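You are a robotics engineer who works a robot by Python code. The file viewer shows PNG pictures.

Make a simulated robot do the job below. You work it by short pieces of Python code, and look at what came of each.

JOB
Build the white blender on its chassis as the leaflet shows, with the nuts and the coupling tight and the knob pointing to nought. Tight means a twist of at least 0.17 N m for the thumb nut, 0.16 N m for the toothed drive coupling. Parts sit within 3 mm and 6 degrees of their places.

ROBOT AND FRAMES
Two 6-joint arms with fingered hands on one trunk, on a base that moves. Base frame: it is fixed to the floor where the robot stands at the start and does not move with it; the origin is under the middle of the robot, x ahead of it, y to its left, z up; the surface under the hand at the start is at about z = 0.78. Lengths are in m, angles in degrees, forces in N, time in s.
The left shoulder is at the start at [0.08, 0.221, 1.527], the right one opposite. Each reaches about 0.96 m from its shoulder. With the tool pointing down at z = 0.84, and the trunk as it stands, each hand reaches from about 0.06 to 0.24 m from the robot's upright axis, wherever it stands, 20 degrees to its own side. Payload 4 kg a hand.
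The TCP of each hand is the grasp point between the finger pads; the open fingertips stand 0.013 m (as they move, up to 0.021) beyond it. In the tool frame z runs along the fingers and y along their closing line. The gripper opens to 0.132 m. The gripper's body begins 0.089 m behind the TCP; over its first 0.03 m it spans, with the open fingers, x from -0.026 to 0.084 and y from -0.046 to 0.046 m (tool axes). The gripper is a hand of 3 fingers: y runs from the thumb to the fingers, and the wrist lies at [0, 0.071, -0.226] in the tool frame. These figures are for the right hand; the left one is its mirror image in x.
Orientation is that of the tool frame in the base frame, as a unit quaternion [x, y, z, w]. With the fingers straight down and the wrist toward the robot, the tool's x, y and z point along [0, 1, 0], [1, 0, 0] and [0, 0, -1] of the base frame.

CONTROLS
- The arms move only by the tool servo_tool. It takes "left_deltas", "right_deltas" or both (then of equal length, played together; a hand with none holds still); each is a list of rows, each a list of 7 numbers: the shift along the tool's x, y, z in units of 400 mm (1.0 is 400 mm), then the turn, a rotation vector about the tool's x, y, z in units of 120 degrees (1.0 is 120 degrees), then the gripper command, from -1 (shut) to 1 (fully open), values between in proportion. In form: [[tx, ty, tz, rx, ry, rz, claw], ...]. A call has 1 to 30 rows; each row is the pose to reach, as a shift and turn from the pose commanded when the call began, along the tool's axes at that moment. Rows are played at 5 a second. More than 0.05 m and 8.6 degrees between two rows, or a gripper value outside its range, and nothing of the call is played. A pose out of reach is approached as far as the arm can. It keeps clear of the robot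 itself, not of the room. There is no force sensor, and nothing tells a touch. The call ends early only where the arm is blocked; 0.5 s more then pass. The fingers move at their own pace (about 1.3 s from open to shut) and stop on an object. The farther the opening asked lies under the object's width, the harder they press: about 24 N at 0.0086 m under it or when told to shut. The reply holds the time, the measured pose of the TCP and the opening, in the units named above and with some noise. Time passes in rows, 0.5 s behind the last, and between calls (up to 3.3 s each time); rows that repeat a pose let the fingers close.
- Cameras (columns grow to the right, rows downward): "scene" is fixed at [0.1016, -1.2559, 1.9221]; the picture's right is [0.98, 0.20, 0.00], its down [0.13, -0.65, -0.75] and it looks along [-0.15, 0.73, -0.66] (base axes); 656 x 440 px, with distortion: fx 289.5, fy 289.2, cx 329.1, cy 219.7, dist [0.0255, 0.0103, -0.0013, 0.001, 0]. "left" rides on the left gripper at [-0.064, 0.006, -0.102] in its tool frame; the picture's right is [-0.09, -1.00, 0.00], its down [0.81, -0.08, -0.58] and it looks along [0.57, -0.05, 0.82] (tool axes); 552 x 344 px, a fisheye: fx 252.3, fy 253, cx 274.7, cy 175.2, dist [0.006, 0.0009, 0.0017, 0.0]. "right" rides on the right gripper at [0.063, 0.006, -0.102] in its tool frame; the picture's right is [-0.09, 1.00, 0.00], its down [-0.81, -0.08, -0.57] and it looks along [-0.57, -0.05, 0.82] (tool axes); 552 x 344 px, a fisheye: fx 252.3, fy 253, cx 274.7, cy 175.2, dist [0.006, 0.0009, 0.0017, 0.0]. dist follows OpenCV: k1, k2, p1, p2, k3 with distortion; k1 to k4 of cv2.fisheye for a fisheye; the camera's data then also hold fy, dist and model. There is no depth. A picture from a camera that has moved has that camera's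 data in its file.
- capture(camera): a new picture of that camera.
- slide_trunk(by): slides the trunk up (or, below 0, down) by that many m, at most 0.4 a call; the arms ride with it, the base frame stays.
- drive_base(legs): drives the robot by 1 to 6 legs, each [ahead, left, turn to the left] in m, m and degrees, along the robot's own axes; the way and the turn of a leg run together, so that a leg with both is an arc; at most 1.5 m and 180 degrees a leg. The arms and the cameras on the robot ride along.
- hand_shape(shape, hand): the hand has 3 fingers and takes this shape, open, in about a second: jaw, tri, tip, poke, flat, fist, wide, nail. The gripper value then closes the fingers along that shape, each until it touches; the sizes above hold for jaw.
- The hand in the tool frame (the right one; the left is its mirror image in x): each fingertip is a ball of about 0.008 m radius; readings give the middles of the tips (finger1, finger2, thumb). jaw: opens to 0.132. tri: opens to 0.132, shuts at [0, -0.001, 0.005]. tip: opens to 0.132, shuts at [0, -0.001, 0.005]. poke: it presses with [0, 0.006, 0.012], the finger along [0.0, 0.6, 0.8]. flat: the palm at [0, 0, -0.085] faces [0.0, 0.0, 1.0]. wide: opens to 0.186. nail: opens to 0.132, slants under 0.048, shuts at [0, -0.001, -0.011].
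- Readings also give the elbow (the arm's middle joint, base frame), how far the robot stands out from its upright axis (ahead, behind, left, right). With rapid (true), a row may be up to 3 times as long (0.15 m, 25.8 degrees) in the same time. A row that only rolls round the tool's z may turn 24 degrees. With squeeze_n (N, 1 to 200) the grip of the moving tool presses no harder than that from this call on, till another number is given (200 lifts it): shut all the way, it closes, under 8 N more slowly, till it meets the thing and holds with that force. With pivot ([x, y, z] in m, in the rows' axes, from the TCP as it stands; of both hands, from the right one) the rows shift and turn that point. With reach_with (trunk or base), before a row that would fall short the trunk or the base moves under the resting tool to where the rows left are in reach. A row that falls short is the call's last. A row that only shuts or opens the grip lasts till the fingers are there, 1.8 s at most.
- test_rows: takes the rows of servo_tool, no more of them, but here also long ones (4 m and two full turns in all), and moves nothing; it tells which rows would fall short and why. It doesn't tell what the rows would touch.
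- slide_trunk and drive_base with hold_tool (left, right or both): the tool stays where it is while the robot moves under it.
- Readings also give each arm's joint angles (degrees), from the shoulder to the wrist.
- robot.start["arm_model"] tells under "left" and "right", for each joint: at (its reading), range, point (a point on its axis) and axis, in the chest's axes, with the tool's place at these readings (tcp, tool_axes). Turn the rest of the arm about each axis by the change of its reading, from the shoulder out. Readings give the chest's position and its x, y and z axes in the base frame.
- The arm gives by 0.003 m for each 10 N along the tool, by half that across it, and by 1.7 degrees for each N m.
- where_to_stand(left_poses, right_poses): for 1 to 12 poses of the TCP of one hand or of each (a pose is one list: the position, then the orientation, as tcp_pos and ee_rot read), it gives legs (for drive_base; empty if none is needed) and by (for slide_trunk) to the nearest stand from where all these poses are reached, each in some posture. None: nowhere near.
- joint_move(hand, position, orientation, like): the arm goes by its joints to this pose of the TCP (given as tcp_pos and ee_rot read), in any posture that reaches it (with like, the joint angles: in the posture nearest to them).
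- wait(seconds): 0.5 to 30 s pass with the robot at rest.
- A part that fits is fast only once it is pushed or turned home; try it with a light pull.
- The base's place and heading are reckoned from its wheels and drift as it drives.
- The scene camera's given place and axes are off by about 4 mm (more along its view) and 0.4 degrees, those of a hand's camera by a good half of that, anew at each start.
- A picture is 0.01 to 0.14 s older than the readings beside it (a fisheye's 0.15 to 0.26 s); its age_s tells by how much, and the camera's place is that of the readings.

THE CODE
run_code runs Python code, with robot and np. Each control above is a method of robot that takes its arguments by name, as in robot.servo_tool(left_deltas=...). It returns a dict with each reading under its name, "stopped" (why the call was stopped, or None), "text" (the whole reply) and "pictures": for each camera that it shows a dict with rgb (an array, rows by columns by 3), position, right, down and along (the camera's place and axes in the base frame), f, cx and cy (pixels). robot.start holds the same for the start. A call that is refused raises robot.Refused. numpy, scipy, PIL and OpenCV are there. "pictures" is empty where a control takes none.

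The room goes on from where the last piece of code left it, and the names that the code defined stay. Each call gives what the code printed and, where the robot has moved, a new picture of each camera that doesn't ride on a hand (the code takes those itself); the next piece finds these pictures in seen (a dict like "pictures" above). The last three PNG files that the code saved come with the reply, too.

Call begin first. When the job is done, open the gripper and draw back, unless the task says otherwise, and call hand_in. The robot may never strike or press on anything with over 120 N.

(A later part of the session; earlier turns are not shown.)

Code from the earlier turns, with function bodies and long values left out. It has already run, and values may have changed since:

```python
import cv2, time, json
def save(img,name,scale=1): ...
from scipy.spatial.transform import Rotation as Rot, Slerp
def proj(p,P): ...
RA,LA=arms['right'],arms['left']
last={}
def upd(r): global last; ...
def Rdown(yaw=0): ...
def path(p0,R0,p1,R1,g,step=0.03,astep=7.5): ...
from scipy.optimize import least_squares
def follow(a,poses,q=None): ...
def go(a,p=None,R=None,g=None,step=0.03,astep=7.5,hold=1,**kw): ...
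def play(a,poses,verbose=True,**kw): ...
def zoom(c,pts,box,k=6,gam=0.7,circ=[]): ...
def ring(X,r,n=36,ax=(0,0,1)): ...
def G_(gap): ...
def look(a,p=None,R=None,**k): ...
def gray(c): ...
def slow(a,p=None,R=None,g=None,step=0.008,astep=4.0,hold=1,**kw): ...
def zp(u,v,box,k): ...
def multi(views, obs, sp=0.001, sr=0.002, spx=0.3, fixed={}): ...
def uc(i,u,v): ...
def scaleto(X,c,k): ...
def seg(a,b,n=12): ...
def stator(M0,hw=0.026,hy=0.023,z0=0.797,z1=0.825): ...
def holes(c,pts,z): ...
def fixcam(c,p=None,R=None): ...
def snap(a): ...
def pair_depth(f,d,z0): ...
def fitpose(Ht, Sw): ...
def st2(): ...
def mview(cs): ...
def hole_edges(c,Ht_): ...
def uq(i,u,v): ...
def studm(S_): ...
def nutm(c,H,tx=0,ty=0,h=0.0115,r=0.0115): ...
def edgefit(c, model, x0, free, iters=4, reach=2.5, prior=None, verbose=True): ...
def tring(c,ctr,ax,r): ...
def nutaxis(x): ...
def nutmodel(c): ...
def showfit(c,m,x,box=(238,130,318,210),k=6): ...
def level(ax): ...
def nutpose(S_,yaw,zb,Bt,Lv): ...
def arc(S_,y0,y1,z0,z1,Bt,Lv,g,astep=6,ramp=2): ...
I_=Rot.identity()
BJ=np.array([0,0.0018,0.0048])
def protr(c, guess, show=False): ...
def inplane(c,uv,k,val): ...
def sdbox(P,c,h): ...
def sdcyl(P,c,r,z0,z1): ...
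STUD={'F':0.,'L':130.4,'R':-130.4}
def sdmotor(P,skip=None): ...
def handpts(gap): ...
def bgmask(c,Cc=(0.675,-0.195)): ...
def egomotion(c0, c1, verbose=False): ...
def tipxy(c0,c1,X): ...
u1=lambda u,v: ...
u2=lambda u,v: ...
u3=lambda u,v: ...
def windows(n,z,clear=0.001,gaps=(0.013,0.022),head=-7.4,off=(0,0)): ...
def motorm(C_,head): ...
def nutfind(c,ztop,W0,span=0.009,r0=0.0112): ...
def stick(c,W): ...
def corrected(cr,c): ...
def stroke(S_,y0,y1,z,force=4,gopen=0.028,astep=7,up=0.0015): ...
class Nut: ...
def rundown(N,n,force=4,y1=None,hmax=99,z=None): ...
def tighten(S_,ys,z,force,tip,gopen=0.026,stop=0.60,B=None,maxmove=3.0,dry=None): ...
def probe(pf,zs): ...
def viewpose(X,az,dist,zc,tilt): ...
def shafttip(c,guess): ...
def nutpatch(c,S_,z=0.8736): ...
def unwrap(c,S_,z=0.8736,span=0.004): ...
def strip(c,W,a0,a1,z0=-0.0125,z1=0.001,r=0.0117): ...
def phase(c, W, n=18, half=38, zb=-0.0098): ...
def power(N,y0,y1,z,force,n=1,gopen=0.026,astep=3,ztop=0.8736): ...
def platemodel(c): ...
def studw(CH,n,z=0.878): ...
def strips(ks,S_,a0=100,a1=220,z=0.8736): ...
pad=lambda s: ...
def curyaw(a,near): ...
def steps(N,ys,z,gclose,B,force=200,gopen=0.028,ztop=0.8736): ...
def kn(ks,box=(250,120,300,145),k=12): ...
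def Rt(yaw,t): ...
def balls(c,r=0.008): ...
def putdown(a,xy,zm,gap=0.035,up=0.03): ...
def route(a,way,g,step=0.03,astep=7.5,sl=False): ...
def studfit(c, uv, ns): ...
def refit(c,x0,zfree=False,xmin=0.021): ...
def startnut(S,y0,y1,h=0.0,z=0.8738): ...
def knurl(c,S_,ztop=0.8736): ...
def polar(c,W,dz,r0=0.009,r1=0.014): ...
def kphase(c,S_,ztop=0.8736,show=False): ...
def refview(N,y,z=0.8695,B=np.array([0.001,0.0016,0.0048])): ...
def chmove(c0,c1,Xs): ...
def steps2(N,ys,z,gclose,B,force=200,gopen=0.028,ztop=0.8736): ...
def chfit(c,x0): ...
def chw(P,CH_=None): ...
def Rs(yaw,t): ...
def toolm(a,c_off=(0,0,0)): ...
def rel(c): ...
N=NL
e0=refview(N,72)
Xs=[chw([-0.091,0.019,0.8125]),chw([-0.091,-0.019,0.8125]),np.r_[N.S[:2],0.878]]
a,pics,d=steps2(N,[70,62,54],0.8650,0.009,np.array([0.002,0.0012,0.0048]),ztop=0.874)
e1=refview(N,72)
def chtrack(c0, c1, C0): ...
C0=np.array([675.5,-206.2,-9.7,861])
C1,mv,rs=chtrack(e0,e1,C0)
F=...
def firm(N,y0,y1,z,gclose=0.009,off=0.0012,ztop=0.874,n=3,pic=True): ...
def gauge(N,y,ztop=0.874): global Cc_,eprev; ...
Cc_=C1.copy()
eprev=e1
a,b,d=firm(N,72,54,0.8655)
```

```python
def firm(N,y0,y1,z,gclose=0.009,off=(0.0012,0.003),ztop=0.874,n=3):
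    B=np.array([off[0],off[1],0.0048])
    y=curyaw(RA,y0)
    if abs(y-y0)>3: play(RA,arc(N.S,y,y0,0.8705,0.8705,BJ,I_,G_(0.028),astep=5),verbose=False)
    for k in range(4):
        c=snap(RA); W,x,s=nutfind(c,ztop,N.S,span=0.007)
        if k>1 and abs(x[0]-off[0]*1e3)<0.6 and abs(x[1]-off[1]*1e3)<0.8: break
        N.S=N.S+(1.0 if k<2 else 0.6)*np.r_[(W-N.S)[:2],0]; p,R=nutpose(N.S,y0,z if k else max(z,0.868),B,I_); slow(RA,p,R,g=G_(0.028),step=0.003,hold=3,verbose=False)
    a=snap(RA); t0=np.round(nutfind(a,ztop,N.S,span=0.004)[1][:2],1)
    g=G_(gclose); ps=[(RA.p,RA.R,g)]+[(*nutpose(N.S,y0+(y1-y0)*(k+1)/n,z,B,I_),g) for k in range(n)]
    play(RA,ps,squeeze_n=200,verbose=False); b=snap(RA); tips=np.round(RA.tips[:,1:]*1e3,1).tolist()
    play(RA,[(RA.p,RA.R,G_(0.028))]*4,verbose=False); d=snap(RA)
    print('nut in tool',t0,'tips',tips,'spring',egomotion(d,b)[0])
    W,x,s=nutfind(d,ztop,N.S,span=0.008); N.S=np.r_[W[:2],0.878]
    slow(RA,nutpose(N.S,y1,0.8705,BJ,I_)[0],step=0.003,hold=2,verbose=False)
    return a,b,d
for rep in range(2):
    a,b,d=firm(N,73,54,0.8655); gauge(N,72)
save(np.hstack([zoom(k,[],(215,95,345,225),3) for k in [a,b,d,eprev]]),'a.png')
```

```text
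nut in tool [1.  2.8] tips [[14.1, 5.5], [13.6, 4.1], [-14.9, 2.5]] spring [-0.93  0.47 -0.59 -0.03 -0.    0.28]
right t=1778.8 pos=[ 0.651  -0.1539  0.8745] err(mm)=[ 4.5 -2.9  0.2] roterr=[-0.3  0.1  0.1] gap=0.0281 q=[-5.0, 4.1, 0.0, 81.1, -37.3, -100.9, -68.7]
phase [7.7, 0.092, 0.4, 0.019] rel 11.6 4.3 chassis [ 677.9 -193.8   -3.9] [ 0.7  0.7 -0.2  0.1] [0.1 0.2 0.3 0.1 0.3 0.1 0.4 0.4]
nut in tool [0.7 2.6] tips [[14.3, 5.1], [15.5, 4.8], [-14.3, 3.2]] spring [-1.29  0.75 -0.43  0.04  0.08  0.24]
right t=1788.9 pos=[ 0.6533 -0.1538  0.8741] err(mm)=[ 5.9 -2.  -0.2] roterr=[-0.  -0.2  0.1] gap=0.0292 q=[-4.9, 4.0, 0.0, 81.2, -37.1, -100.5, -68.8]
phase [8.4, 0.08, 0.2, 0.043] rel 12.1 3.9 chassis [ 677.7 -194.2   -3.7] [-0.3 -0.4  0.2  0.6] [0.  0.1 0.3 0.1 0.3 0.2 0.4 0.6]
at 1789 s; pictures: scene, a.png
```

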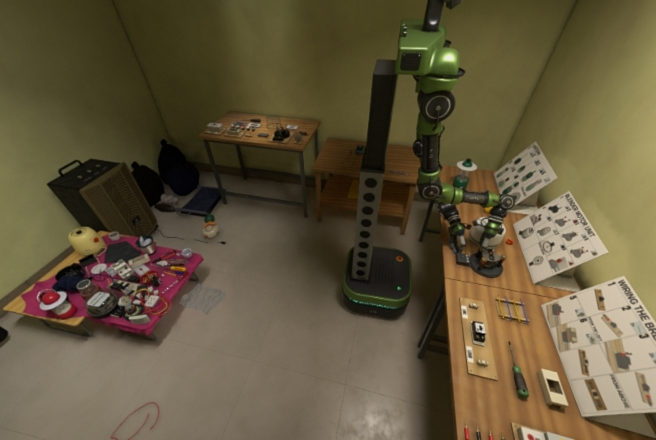

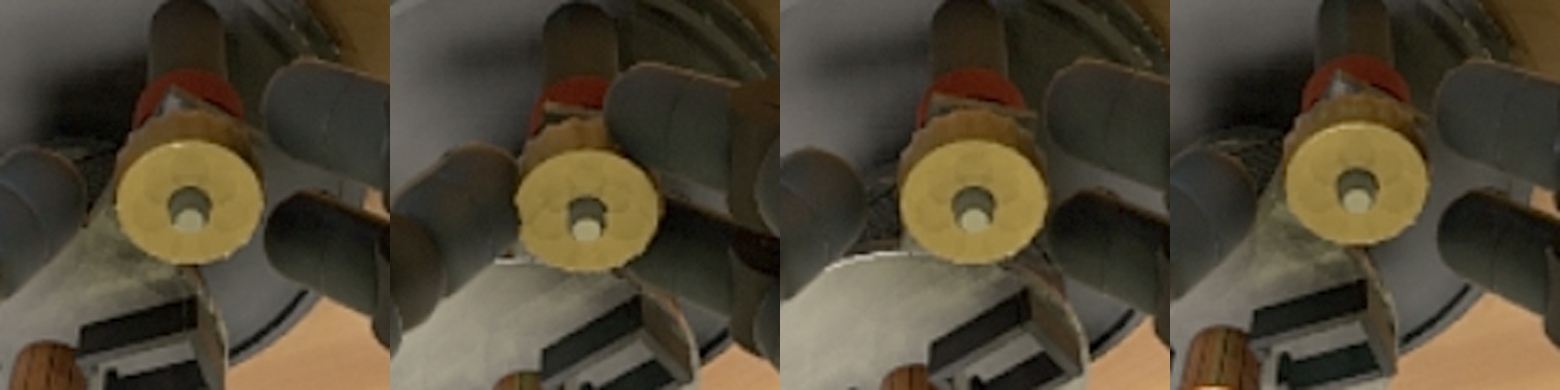

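```python
print(follow(RA,arc(N.S,72,48,0.8655,0.8655,BJ,I_,0)))
for rep in range(1):
    a,b,d=firm(N,77,49,0.8655,gclose=0.006,n=4); gauge(N,72)
save(np.hstack([zoom(k,[],(215,95,345,225),3) for k in [a,b,d,eprev]]),'a.png')
```

```text
('ok', np.float64(3.1), array([  -3.,    8.,   76.,  -29., -112.,  -49.]))
nut in tool [0.8 2.6] tips [[10.3, 4.0], [13.4, 3.2], [-11.7, 0.6]] spring [-1.47  0.25  0.8  -0.    0.03  0.33]
right t=1800.7 pos=[ 0.6527 -0.1544  0.8734] err(mm)=[ 5.  -3.2 -0.9] roterr=[-0.1 -0.2 -0.2] gap=0.0273 q=[-5.1, 4.2, 0.0, 81.0, -37.1, -100.9, -68.4]
phase [8.3, 0.08, 4.3, 0.041] rel 11.7 7.7 chassis [ 678.2 -194.7   -3.4] [ 0.5 -0.5  0.3 -0.7] [0.  0.  0.1 0.1 0.3 0.3 0.2 0.2]
at 1801 s; pictures: scene, a.png
```

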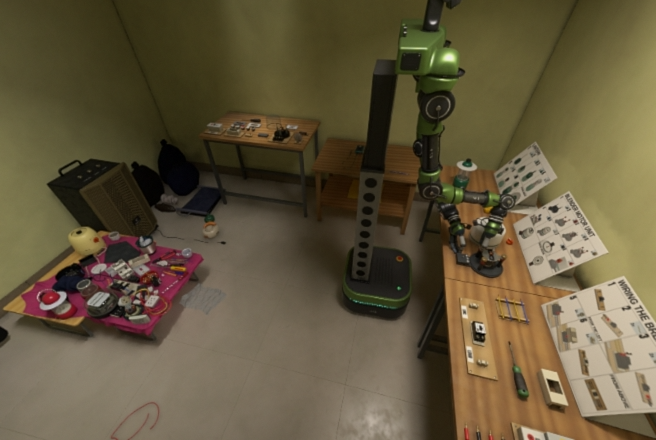

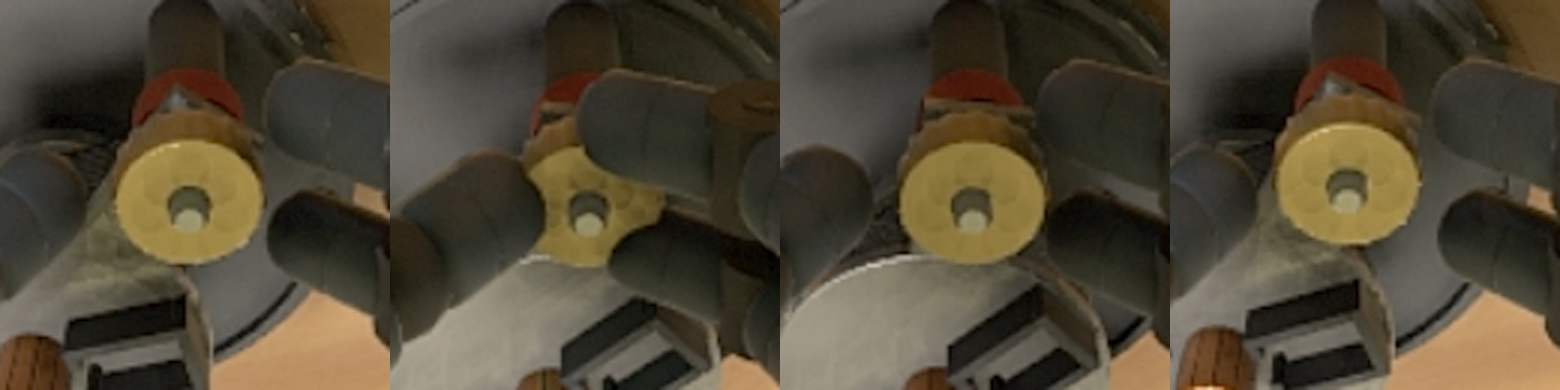

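```python
def firmlog(N,y0,y1,z,gclose=0.006,off=(0.0015,0.003),ztop=0.874,n=3,nh=3):
    B=np.array([off[0],off[1],0.0048])
    y=curyaw(RA,y0)
    if abs(y-y0)>3: play(RA,arc(N.S,y,y0,0.8705,0.8705,BJ,I_,G_(0.028),astep=5),verbose=False)
    for k in range(4):
        c=snap(RA); W,x,s=nutfind(c,ztop,N.S,span=0.007)
        if k>1 and abs(x[0]-off[0]*1e3)<0.6 and abs(x[1]-off[1]*1e3)<0.8: break
        N.S=N.S+(1.0 if k<2 else 0.6)*np.r_[(W-N.S)[:2],0]; p,R=nutpose(N.S,y0,z if k else max(z,0.868),B,I_); slow(RA,p,R,g=G_(0.028),step=0.003,hold=3,verbose=False)
    a=snap(RA); t0=np.round(nutfind(a,ztop,N.S,span=0.004)[1][:2],1)
    g=G_(gclose); ps=[(RA.p,RA.R,g)]+[(*nutpose(N.S,y0+(y1-y0)*(k+1)/n,z,B,I_),g) for k in range(n)]
    play(RA,ps,squeeze_n=200,verbose=False); bs=[(last['t'],snap(RA),RA.q[-1])]
    for i in range(nh):
        upd(robot.wait(seconds=0.5)); bs.append((last['t'],snap(RA),RA.q[-1]))
    play(RA,[(RA.p,RA.R,G_(0.028))]*4,verbose=False); d=snap(RA); q0=RA.q[-1]; upd(robot.wait(seconds=0.5)); d2=snap(RA)
    print('nut in tool',t0)
    for t,b,q in bs: print(round(t-bs[0][0],1),egomotion(d2,b)[0],'roll',round(q-q0,1),np.round(b['tips'][:,1]*1e3,1))
    print('released',egomotion(d2,d)[0])
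    W,x,s=nutfind(d,ztop,N.S,span=0.008); N.S=np.r_[W[:2],0.878]
    slow(RA,nutpose(N.S,y1,0.8705,BJ,I_)[0],step=0.003,hold=2,verbose=False)
    return a,[b for t,b,q in bs],d2
a,bs,d=firmlog(N,74,60,0.8655,gclose=0.004,n=2); gauge(N,72)
save(np.hstack([zoom(k,[],(215,95,345,225),3) for k in [a,bs[0],bs[-1],d]]),'a.png')
```

```text
nut in tool [1.4 2.8]
0.0 [ 0.15  0.04 -0.25  0.43  0.1   0.64] roll -0.1 [ 15.5  14.4 -13.5]
0.5 [-0.02  0.67 -0.4   0.12  0.06  0.05] roll -0.1 [ 15.5  14.4 -13.5]
1.0 [-0.23  0.25 -0.44  0.14  0.01  0.09] roll -0.1 [ 15.5  14.4 -13.5]
1.5 [-0.22  0.25 -0.45  0.14  0.01  0.09] roll -0.1 [ 15.5  14.4 -13.5]
released [-0.02 -0.02 -0.01  0.   -0.    0.  ]
right t=1813.5 pos=[ 0.6519 -0.1516  0.8747] err(mm)=[ 5.4 -1.6  0.4] roterr=[-0.2 -0.3 -0.2] gap=0.0284 q=[-5.3, 3.9, 0.0, 81.5, -37.1, -100.9, -68.4]
phase [6.5, 0.077, 3.2, 0.051] rel 10.1 6.8 chassis [ 678.2 -194.6   -3.6] [ 0.1  0.2 -0.1 -0.3] [0.  0.  0.1 0.2 0.2 0.1 0.1 0.3]
at 1814 s; pictures: scene, a.png
```

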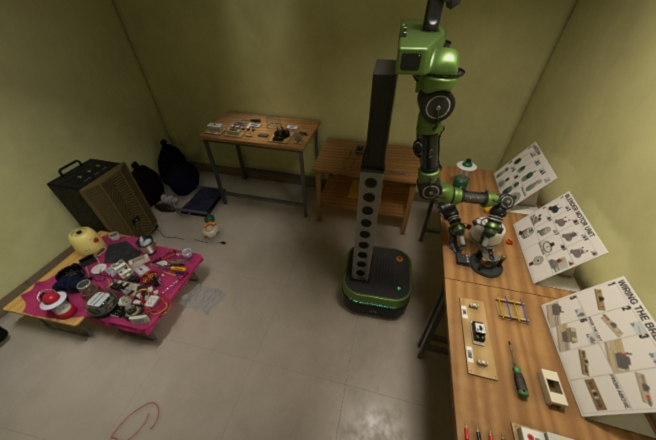

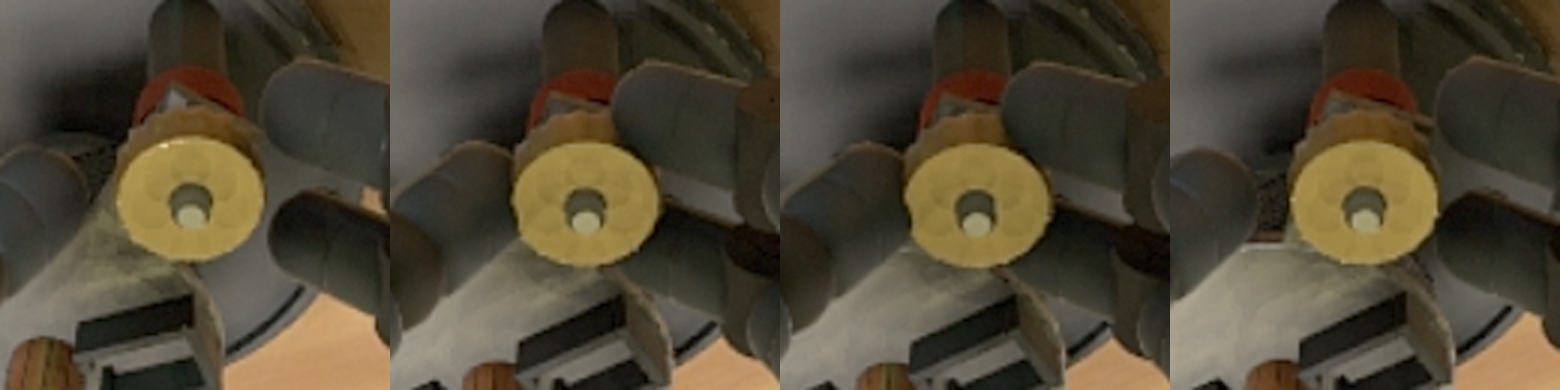

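```python
def centre(N,y0,z,off,ztop=0.874):
    B=np.array([off[0],off[1],0.0048]); y=curyaw(RA,y0)
    if abs(y-y0)>3: play(RA,arc(N.S,y,y0,0.8705,0.8705,BJ,I_,G_(0.028),astep=5)+[(*nutpose(N.S,y0,0.8705,BJ,I_),G_(0.028))]*3,verbose=False)
    for k in range(4):
        c=snap(RA); W,x,s=nutfind(c,ztop,N.S,span=0.007)
        if k>1 and abs(x[0]-off[0]*1e3)<0.6 and abs(x[1]-off[1]*1e3)<0.8: break
        N.S=N.S+(1.0 if k<2 else 0.6)*np.r_[(W-N.S)[:2],0]; p,R=nutpose(N.S,y0,z if k else max(z,0.868),B,I_); slow(RA,p,R,g=G_(0.028),step=0.003,hold=3,verbose=False)
    a=snap(RA); print('nut in tool',np.round(nutfind(a,ztop,N.S,span=0.004)[1][:2],1)); return B,a
def creep(N,y0,dys,z,gclose=0.004,off=(0.0015,0.003),ztop=0.874,force=200):
    B,a=centre(N,y0,z,off,ztop); g=G_(gclose)
    ys=y0-np.cumsum(dys); ps=[(RA.p,RA.R,g)]+[(*nutpose(N.S,y,z,B,I_),g) for y in ys]
    play(RA,ps+[ps[-1]]*3,squeeze_n=force,verbose=False); b=snap(RA); upd(robot.wait(seconds=0.5)); b2=snap(RA)
    play(RA,[(RA.p,RA.R,G_(0.028))]*6,verbose=False); d=snap(RA)
    for k in (b,b2): print('wind-up',egomotion(d,k)[0],np.round(k['tips'][:,1:]*1e3,1).tolist())
    W,x,s=nutfind(d,ztop,N.S,span=0.008); N.S=np.r_[W[:2],0.878]
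    slow(RA,nutpose(N.S,ys[-1],0.8705,BJ,I_)[0],step=0.003,hold=2,verbose=False)
    return a,b,d
a,b,d=creep(N,72,[3,4,3,2,1,0.7,0.5,0.3,0.2],0.8652); gauge(N,72)
save(np.hstack([zoom(k,[],(215,95,345,225),3) for k in [a,b,d]]),'a.png')
```

```text
nut in tool [1.8 3.4]
wind-up [-0.46 -1.27  3.79 -0.24  0.08 -0.06] [[18.2, 6.1], [-0.8, -0.1], [-5.6, 0.0]]
wind-up [-0.4  -1.32  3.65 -0.25  0.08 -0.08] [[18.2, 6.1], [-0.8, -0.1], [-5.6, 0.0]]
right t=1826.7 pos=[ 0.65   -0.1487  0.8739] err(mm)=[ 4.9 -0.1 -0.4] roterr=[ 0.   0.  -0.1] gap=0.0274 q=[-5.4, 3.8, 0.0, 81.6, -36.9, -101.3, -68.4]
phase [3.7, 0.076, 5.4, 0.028] rel 5.4 7.1 chassis [ 678.8 -191.1   -1.7] [ 0.5  3.5  1.9 -0.2] [0.  0.  0.1 0.2 6.  0.1 0.2 1. ]
at 1827 s; pictures: scene, a.png
```

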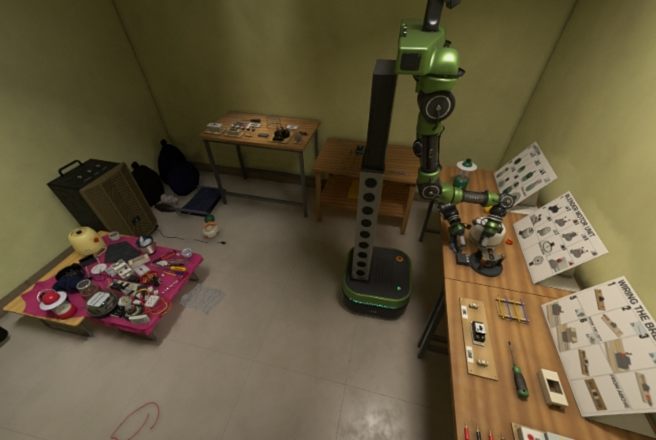

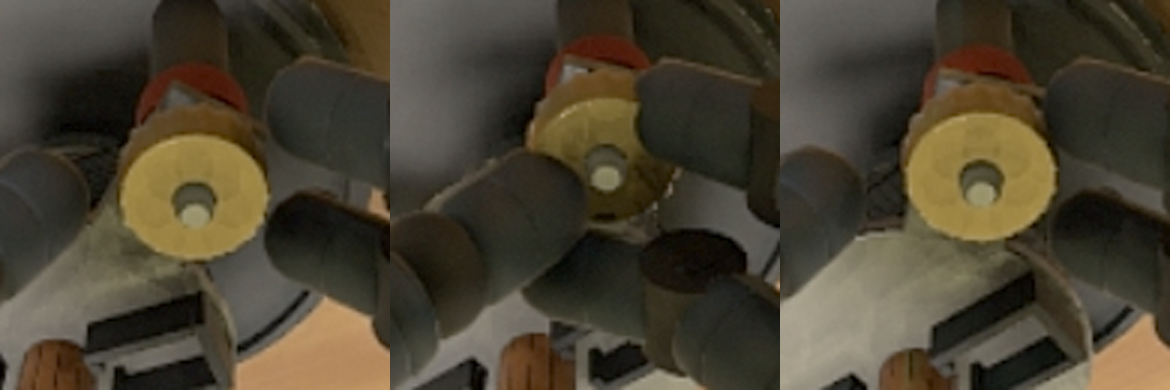

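```python
a,b,d=creep(N,68,[2,3,2,1.5,1,0.7,0.5,0.3,0.2],0.8640,gclose=0.0,off=(0.0005,0.0025),force=14); gauge(N,72)
save(np.hstack([zoom(k,[],(215,95,345,225),3) for k in [a,b,d]]),'a.png')
```

```text
nut in tool [0.2 1.8]
wind-up [-0.18 -0.25  0.67  0.05  0.09  0.07] [[13.0, 5.1], [15.1, 5.8], [-16.1, 4.4]]
wind-up [-0.37 -0.23  0.63  0.05  0.09  0.09] [[13.0, 5.1], [15.1, 5.8], [-16.1, 4.4]]
right t=1840.9 pos=[ 0.6514 -0.1505  0.8747] err(mm)=[ 5.8 -2.1  0.4] roterr=[-0.2  0.   0.1] gap=0.0286 q=[-5.5, 3.9, 0.0, 81.4, -37.1, -101.3, -68.4]
phase [3.0, 0.057, 5.8, 0.012] rel 4.8 7.6 chassis [ 678.8 -191.    -1.8] [-0.   0.1 -0.2 -0.1] [0.1 0.1 0.1 0.  0.  0.1 0.4 0.4]
at 1841 s; pictures: scene, a.png
```

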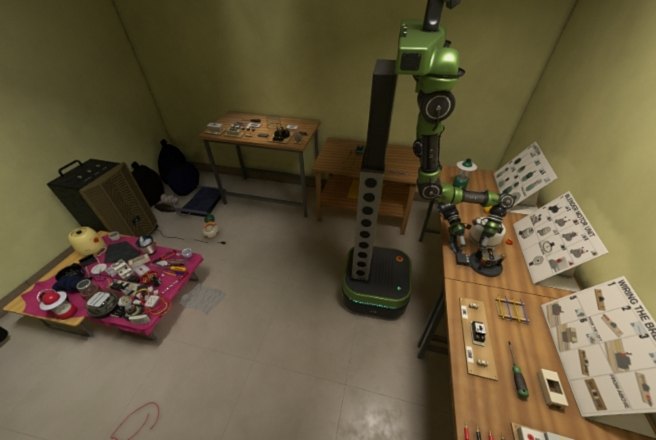

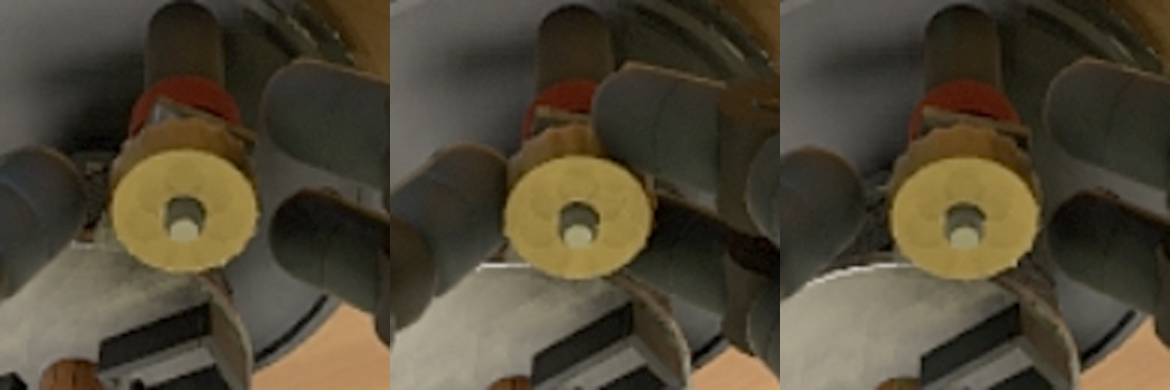

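```python
B,a=centre(N,62,0.8668,(0.0,0.002))
play(RA,[(RA.p,RA.R,-1)]*4,squeeze_n=8,verbose=False); g0=snap(RA); l0=snap(LA); p0=RA.p.copy(); W0,x0,_=nutfind(g0,0.874,N.S,span=0.004)
def hz(c): # true height change of the hand against the chassis and bench
    return egomotion(g0,c)[0][:3].tolist(),chtrack(g0,c,Cc_)[1].tolist(),np.round(c['tips'][:,1:]*1e3,1).tolist()
log=[]
for dz in (0.003,0.006):
    slow(RA,p0-[0,0,dz],step=0.002,hold=2,verbose=False); c=snap(RA); print('dz',dz,round(last['t'],1),hz(c)); log.append(c)
    upd(robot.wait(seconds=1.5)); c=snap(RA); print('   later',round(last['t'],1),hz(c)); log.append(c)
l1=snap(LA)
slow(RA,p0-[0,0,0.002],step=0.002,hold=2,verbose=False); play(RA,[(RA.p,RA.R,G_(0.028))]*5,verbose=False); c=snap(RA); print('open',hz(c))
slow(RA,nutpose(N.S,62,0.8705,BJ,I_)[0],step=0.003,hold=2,verbose=False)
save(np.hstack([zoom(k,[],(215,95,345,225),3) for k in [g0]+log[1:]]),'a.png')
save(np.hstack([zoom(k,[],(440,10,552,140),6) for k in (l0,l1)]),'b.png')
```

```text
nut in tool [-0.5  1.2]
dz 0.003 1847.7 ([0.34, 0.04, 2.1], [-0.2, 0.2, 0.0, -2.1], [[14.6, 4.9], [15.0, 3.7], [-16.2, 4.4]])
   later 1849.2 ([0.6, 0.63, 2.1], [-0.1, 0.1, 0.0, -1.9], [[14.6, 4.9], [15.0, 3.7], [-16.2, 4.4]])
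dz 0.006 1850.7 ([0.18, 0.11, 4.17], [-0.2, 0.1, 0.1, -4.2], [[14.6, 4.9], [15.0, 3.7], [-16.2, 4.4]])
   later 1852.2 ([0.29, 0.08, 4.22], [-0.2, 0.2, 0.1, -4.1], [[14.6, 4.9], [15.0, 3.7], [-16.2, 4.4]])
open ([-0.04, 0.26, 0.32], [0.1, -0.2, 0.0, -0.4], [[21.0, 4.9], [22.0, 4.9], [-23.3, 3.9]])
at 1857 s; pictures: scene, a.png, b.png
```

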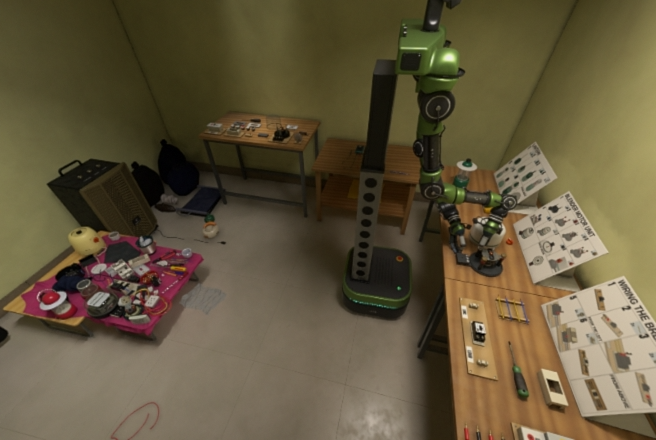

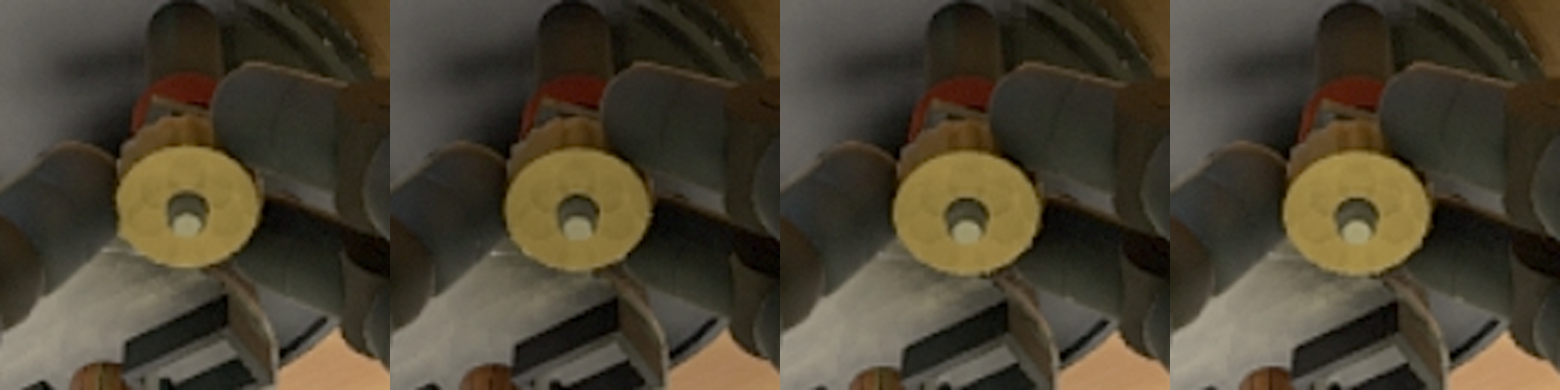

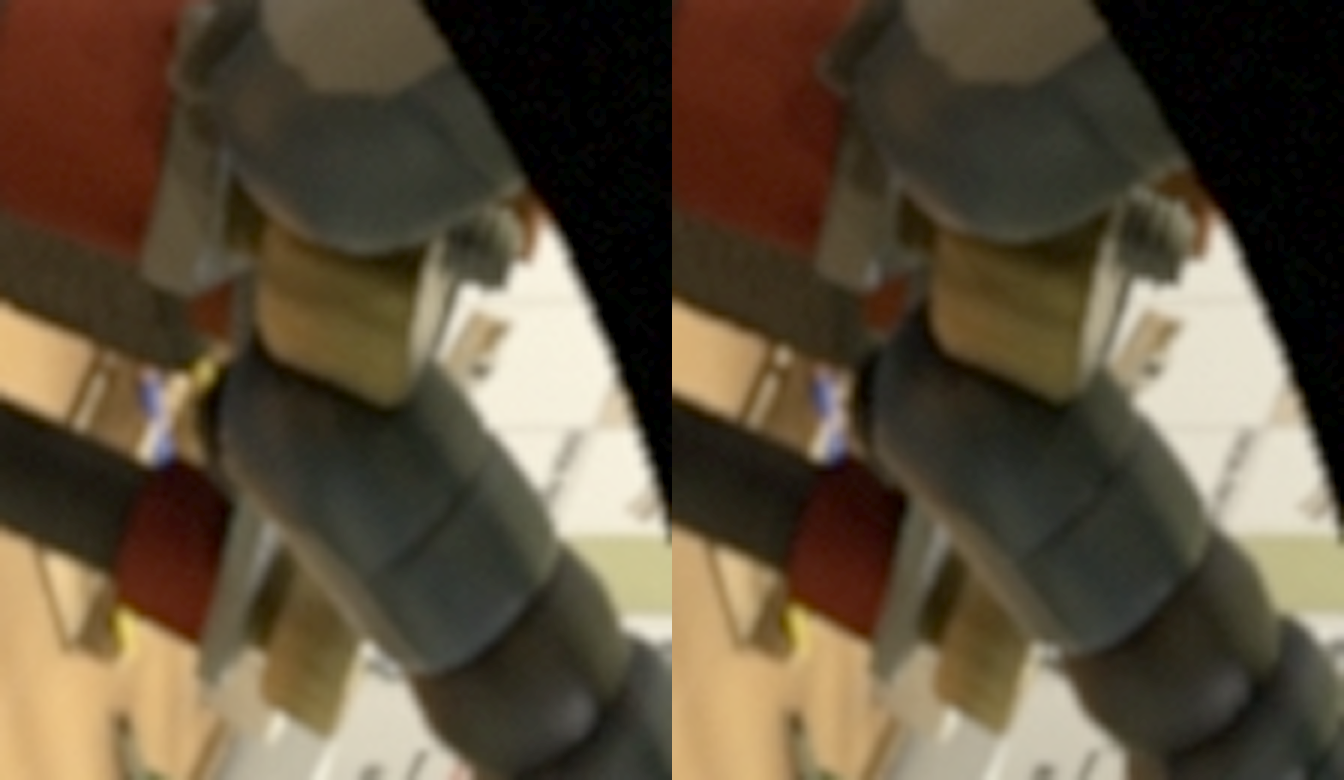

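```python
def lagrun(force,y0=66,z=0.8652,dys=(0.5,0.5,0.5,0.5,1,1,2,2),off=(0.0005,0.002)):
    B=np.array([off[0],off[1],0.0048]); g=-1 if force else G_(0.028)
    for y in (y0+3,y0+1,y0):
        p,R=nutpose(N.S,y,z,B,I_); slow(RA,p,R,g=G_(0.028),step=0.003,astep=1.5,hold=2,verbose=False)
    r0=snap(RA)
    if force: play(RA,[(RA.p,RA.R,g)]*4,squeeze_n=force,verbose=False)
    out=[egomotion(r0,snap(RA))[0][5]]; cr=[]; y=y0
    for dy in dys:
        y-=dy; p,R=nutpose(N.S,y,z,B,I_); slow(RA,p,R,astep=0.7,hold=3,verbose=False); c=snap(RA); e=egomotion(r0,c)[0]; m=chtrack(r0,c,Cc_)[1]; out.append(e[5]); cr.append(m[2])
    tips=np.round(c['tips']*1e3,1).tolist()
    play(RA,[(RA.p,RA.R,G_(0.028))]*6,verbose=False); d=snap(RA)
    print(force,'lag',np.array(out),'released',egomotion(r0,d)[0][5],'chassis seen',np.array(cr),tips)
    return r0,c,d
B,a=centre(N,66,0.8655,(0.0005,0.002))
lagrun(0); r0,c,d=lagrun(12); lagrun(0)
slow(RA,nutpose(N.S,58,0.8705,BJ,I_)[0],step=0.003,hold=2,verbose=False); gauge(N,72)
save(np.hstack([zoom(k,[],(215,95,345,225),3) for k in [r0,c,d]]),'a.png')
```

```text
nut in tool [1.  2.2]
0 lag [ 0.02 -0.3  -0.29 -0.25 -0.29 -0.21 -0.11 -0.15 -0.23] released -0.29 chassis seen [ 0.3 -0.   0.1  0.3  0.2  0.1  0.1  0.2] [[12.1, 21.0, 4.9], [-11.3, 22.0, 4.9], [-0.5, -23.3, 3.9]]
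12 lag [-0.21 -0.15 -0.06  0.03  0.15  0.11  0.11  0.04  0.15] released 0.02 chassis seen [ 0.2  0.1  0.1 -0.2 -0.1 -0.1  0.2  0.1] [[12.2, 14.4, 4.7], [-12.3, 13.0, 4.7], [0.4, -16.4, 2.7]]
0 lag [-0.01 -0.04 -0.04 -0.02 -0.03  0.04  0.19  0.09  0.01] released -0.06 chassis seen [-0.  -0.1  0.  -0.4 -0.1 -0.2 -0.2 -0.2] [[12.1, 21.8, 4.7], [-12.2, 21.9, 4.9], [0.2, -21.4, 4.3]]
right t=1919.4 pos=[ 0.6513 -0.1514  0.8733] err(mm)=[ 5.5 -2.9 -1. ] roterr=[-0.2 -0.1 -0.1] gap=0.0282 q=[-5.6, 4.0, 0.0, 81.3, -37.1, -101.3, -68.3]
phase [5.6, 0.074, 7.6, 0.014] rel 7.2 9.2 chassis [ 678.  -190.9   -1.6] [-0.8  0.1  0.2 -0.1] [0.1 0.1 0.1 0.1 0.1 0.1 0.3 0.4]
at 1919 s; pictures: scene, a.png
```

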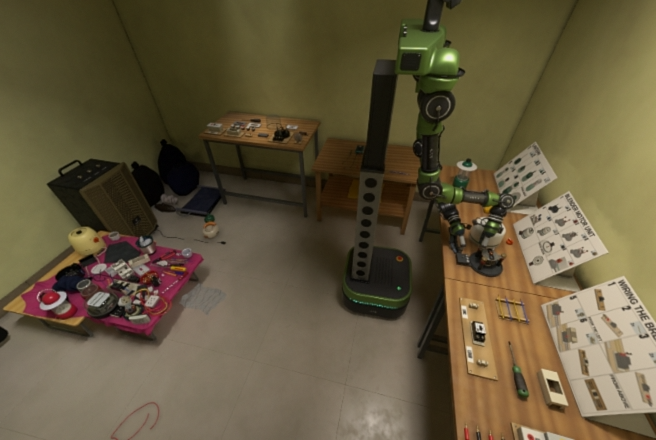

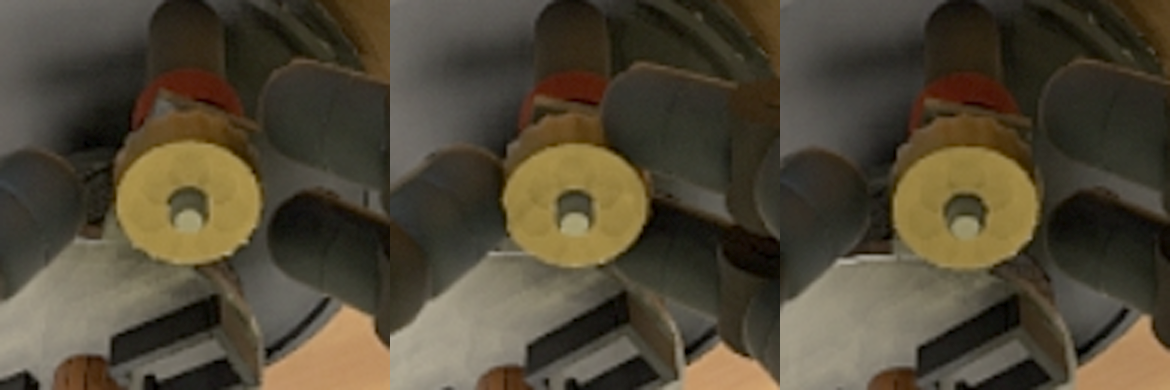

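```python
slow(RA,RA.p+[0,0,0.03],step=0.008); go(RA,RA.p+[0,0,0.04])
go(RA,[0.66,-0.28,0.94],Rdown(90),g=G_(0.05))
c=look(RA,[0.66,-0.35,0.90],Rdown(90))
print(follow(RA,path(RA.p,RA.R,[0.66,-0.35,0.79],RA.R,0)))
save(zoom(c,[(ring([0.66,-0.35,0.782],0.04,24),(255,0,0)),(ring([0.66,-0.35,0.782],0.075,24),(0,255,0))],(0,0,552,344),2),'a.png')
```

```text
right t=1921.0 pos=[ 0.653  -0.1497  0.9043] err(mm)=[ 7.2 -1.2 -0. ] roterr=[-0.2 -0.1 -0.1] gap=0.0282 q=[-5.6, 3.3, 0.0, 87.1, -37.8, -105.3, -71.4]
right t=1921.9 pos=[ 0.6509 -0.151   0.944 ] err(mm)=[ 5.1 -2.5 -0.3] roterr=[-0.2 -0.1 -0.1] gap=0.0282 q=[-5.5, 2.9, 0.0, 94.4, -39.2, -110.6, -76.0]
right t=1923.6 pos=[ 0.6651 -0.2806  0.9403] err(mm)=[ 5.1 -0.6  0.3] roterr=[-0.5 -0.1 -0.2] gap=0.0509 q=[12.6, 2.9, 0.0, 93.4, -39.4, -87.0, -103.3]
right t=1925.0 pos=[ 0.6659 -0.3506  0.8988] err(mm)=[ 5.9 -0.6 -1.2] roterr=[-0.5 -0.1 -0.2] gap=0.0509 q=[21.9, 6.5, 0.0, 82.5, -38.5, -75.3, -105.8]
('ok', np.float64(43.2), array([ 22.,  12.,  56., -44., -60., -91.]))
at 1925 s; pictures: scene, a.png
```

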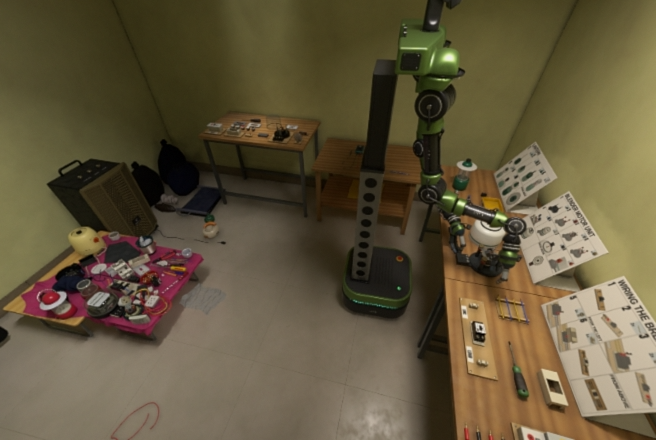

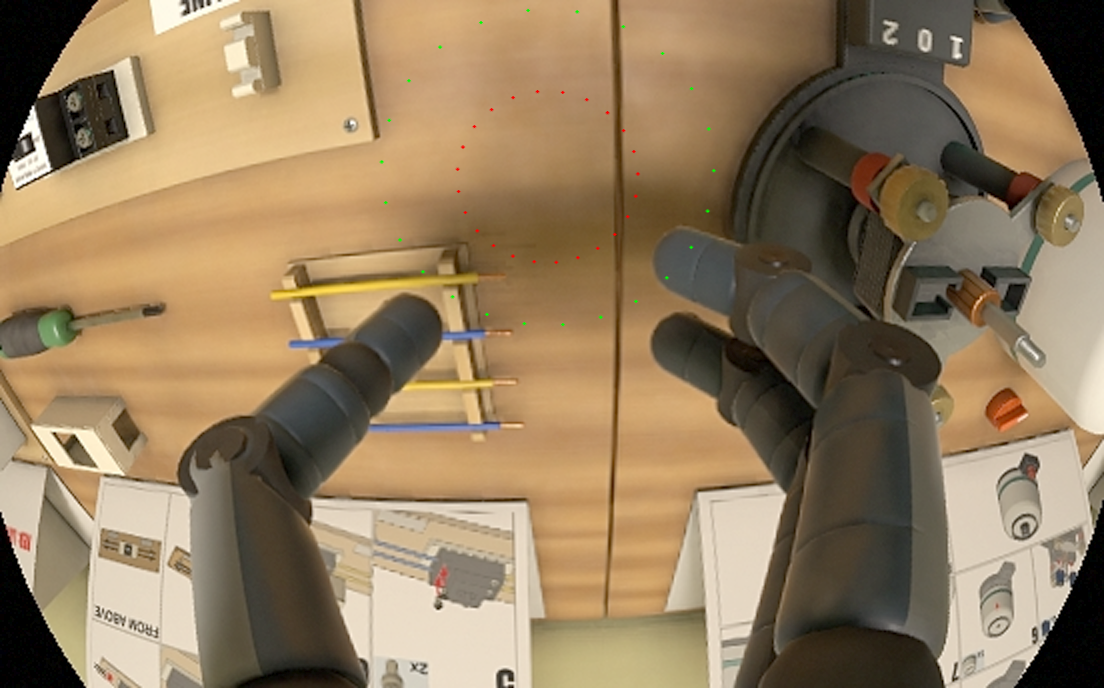

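```python
P0=np.array([0.645,-0.365,0.797]); slow(RA,P0+[0,0,0.03],step=0.015); slow(RA,P0,step=0.006,hold=2)
def hyst(z):
    P=np.r_[P0[:2],z]; out=[]
    mv=lambda dx,dy,h:slow(RA,P+[dx,0,0],Rdown(90+dy),step=0.0012,astep=1.2,hold=h,verbose=False)
    mv(0,0,2); c_=snap(RA)
    mv(-0.004,0,0); mv(0,0,3); A=snap(RA); mv(0.004,0,0); mv(0,0,3); B_=snap(RA); out.append(egomotion(A,B_)[0])
    mv(0,-5,0); mv(0,0,3); A=snap(RA); mv(0,5,0); mv(0,0,3); B_=snap(RA); out.append(egomotion(A,B_)[0])
    print('z',z,'slide',out[0],'twist',out[1],np.round(RA.tips*1e3,1).tolist()); return c_,B_
cd,_=hyst(0.797)
cp_,ce=hyst(0.7897); print('give',egomotion(cd,cp_)[0],egomotion(cd,ce)[0])
slow(RA,P0+[0,0,0.02],step=0.004)
```

```text
right t=1927.0 pos=[ 0.6509 -0.3681  0.8277] err(mm)=[ 5.9 -3.1  0.7] roterr=[-0.5 -0.1 -0.2] gap=0.0509 q=[24.9, 8.3, 0.0, 67.8, -41.2, -63.6, -99.5]
right t=1929.1 pos=[ 0.6506 -0.3679  0.7974] err(mm)=[ 5.6 -2.9  0.4] roterr=[-0.5 -0.1 -0.2] gap=0.0509 q=[24.9, 10.6, 0.0, 59.5, -43.4, -59.0, -94.8]
z 0.797 slide [ 0.11 -0.26 -0.79  0.   -0.   -0.01] twist [-1.29 -0.6  -0.32 -0.01  0.    0.19] [[11.9, 32.3, 4.6], [-11.5, 33.0, 4.9], [0.5, -33.6, 4.2]]
z 0.7897 slide [ 3.09  0.16  0.06  0.11 -0.33 -0.03] twist [-2.14  0.9  -0.57  0.15  0.23  0.43] [[12.0, 31.3, 4.7], [-11.7, 33.1, 4.7], [0.0, -33.3, 4.0]]
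give [ 0.81  0.2   3.46  0.27 -0.01  0.27] [ 0.51 -0.1   3.48  0.5   0.1   0.47]
right t=1963.4 pos=[ 0.6513 -0.3667  0.8173] err(mm)=[ 6.3 -1.7  0.3] roterr=[-0.2 -0.1  0.2] gap=0.0493 q=[24.9, 9.0, 0.0, 65.2, -41.7, -61.9, -98.5]
at 1963 s; pictures: scene
```

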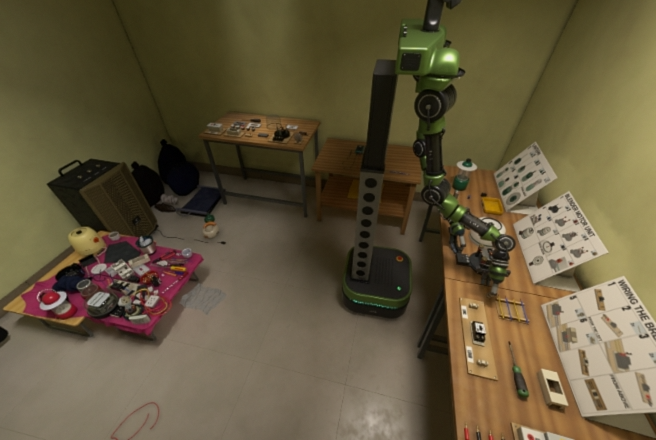

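```python
go(RA,RA.p+[0,0,0.12],g=G_(0.028))
def visit(n,y,ztop=0.874):
    global eprev
    N=Nut(); N.S=studw(Cc_,n)+[0.001,0.0007,0]; N.h=4; N.ends={}
    p,R=nutpose(N.S,y,0.935,BJ,I_); ok=go(RA,p,R,g=G_(0.028),hold=2)
    if not ok: return None
    for zz in (0.89,0.876):
        p,R=nutpose(N.S,y,zz,BJ,I_); slow(RA,p,R,step=0.006,hold=3,verbose=False); c=snap(RA)
        W,x,s=nutfind(c,ztop,N.S,span=0.005); print(np.round(x,2),round(s,2),W,'h',stick(c,W)); N.S=np.r_[W[:2],0.878]
    eprev=None; gauge(N,y); return N
print(studw(Cc_,'R'),[follow(RA,path(RA.p,RA.R,*nutpose(studw(Cc_,'R'),y,0.865,BJ,I_),0))[:2] for y in (150,155,160)])
NR=visit('R',152)
save(zoom(eprev,[],(100,40,460,344),3),'a.png')
```

```text
right t=1964.9 pos=[ 0.6514 -0.3659  0.9376] err(mm)=[ 6.4 -0.9  0.6] roterr=[-0.2 -0.1  0.2] gap=0.0264 q=[24.6, 5.0, 0.0, 90.6, -36.8, -78.8, -112.6]
[ 0.6412 -0.2317  0.878 ] [('ok', np.float64(15.1)), ('ok', np.float64(7.0)), ('fail', 9)]
right t=1967.4 pos=[ 0.6485 -0.2334  0.9403] err(mm)=[ 4.7 -1.5  0.5] roterr=[-0.1 -0.1  0.2] gap=0.0282 q=[14.1, -9.2, 0.0, 106.3, -10.8, -58.1, -163.5]
[-0.13  1.24 20.8  11.17] 0.61 [ 0.6427 -0.2312  0.874 ] h 4.5
[-1.17  2.91  6.8  11.04] 0.76 [ 0.6423 -0.2296  0.874 ] h 4.6
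right t=1973.7 pos=[ 0.6502 -0.2311  0.8734] err(mm)=[ 6.  -1.6 -0.9] roterr=[-0.1 -0.1  0.1] gap=0.0282 q=[13.7, -8.2, 0.0, 94.3, -12.8, -47.5, -160.2]
phase [17.2, 0.028, 4.4, 0.004] rel 18.8 6.0 chassis [ 678.  -190.9   -1.6] None None
at 1974 s; pictures: scene, a.png
```

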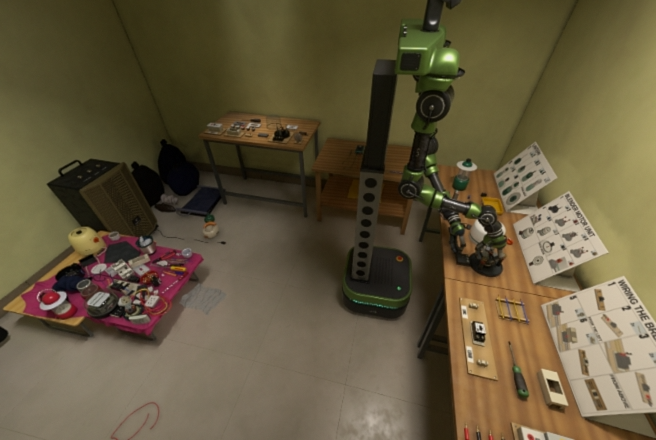

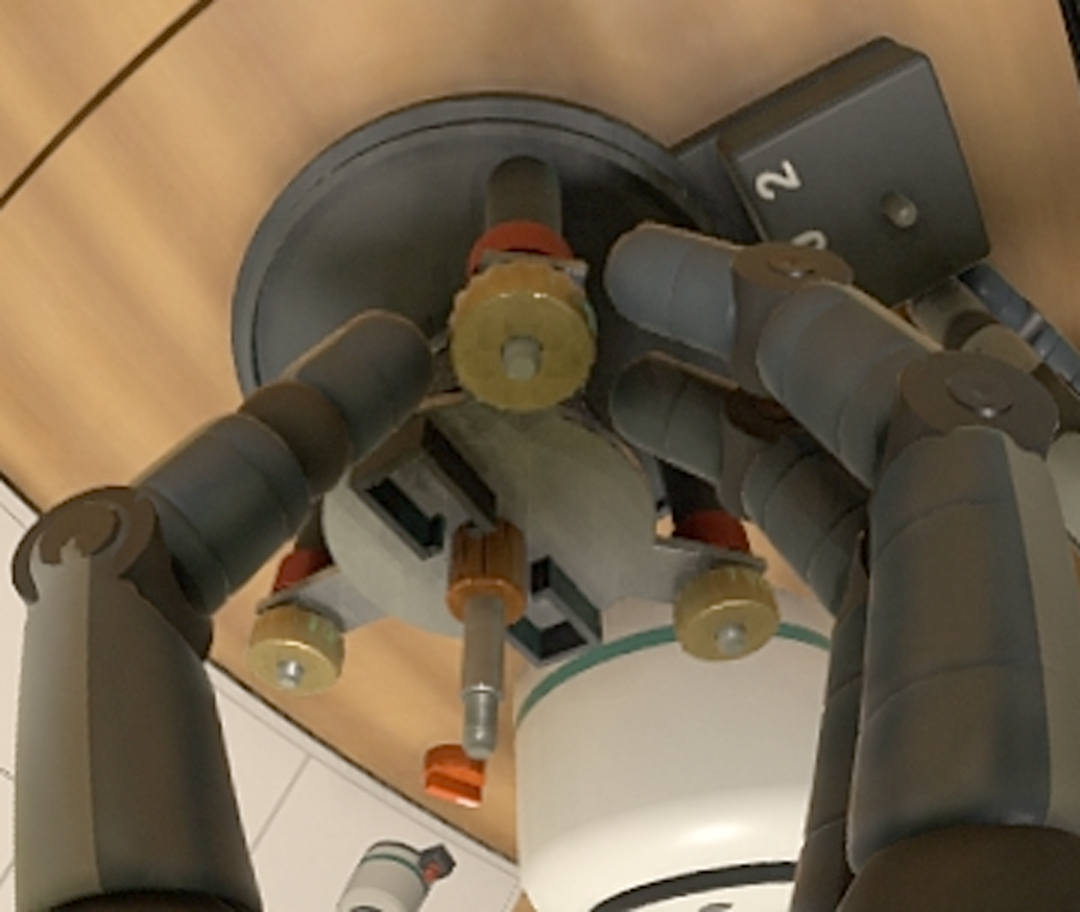

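```python
N=NR; bgmask.__defaults__=((0.678,-0.192),)
a,b,d=creep(N,155,[2,3,3,2,1,0.5,0.3],0.8655,gclose=0.0,off=(0.0005,0.0025),force=18); gauge(N,152)
save(np.hstack([zoom(k,[],(215,95,345,225),3) for k in [a,b,d]]),'a.png')
```

```text
nut in tool [0.8 2.5]
wind-up [ 1.06 -0.42  0.96 -0.03 -0.05  0.24] [[10.0, 4.8], [8.9, 2.9], [-10.9, 1.6]]
wind-up [ 1.02 -0.29  1.   -0.05 -0.06  0.23] [[10.0, 4.8], [8.9, 2.9], [-10.9, 1.6]]
right t=1985.5 pos=[ 0.6512 -0.233   0.8732] err(mm)=[ 5.8 -2.7 -1.1] roterr=[-0.1  0.1 -0.2] gap=0.0281 q=[13.8, -7.9, 0.0, 94.1, -12.8, -47.8, -160.0]
phase [16.3, 0.067, 18.8, 0.009] rel 17.5 20.0 chassis [ 678.2 -190.8   -1.2] [ 0.2  0.1  0.4 -0. ] [0.2 0.4 0.4 0.1 0.4 0.4 0.7]
at 1986 s; pictures: scene, a.png
```

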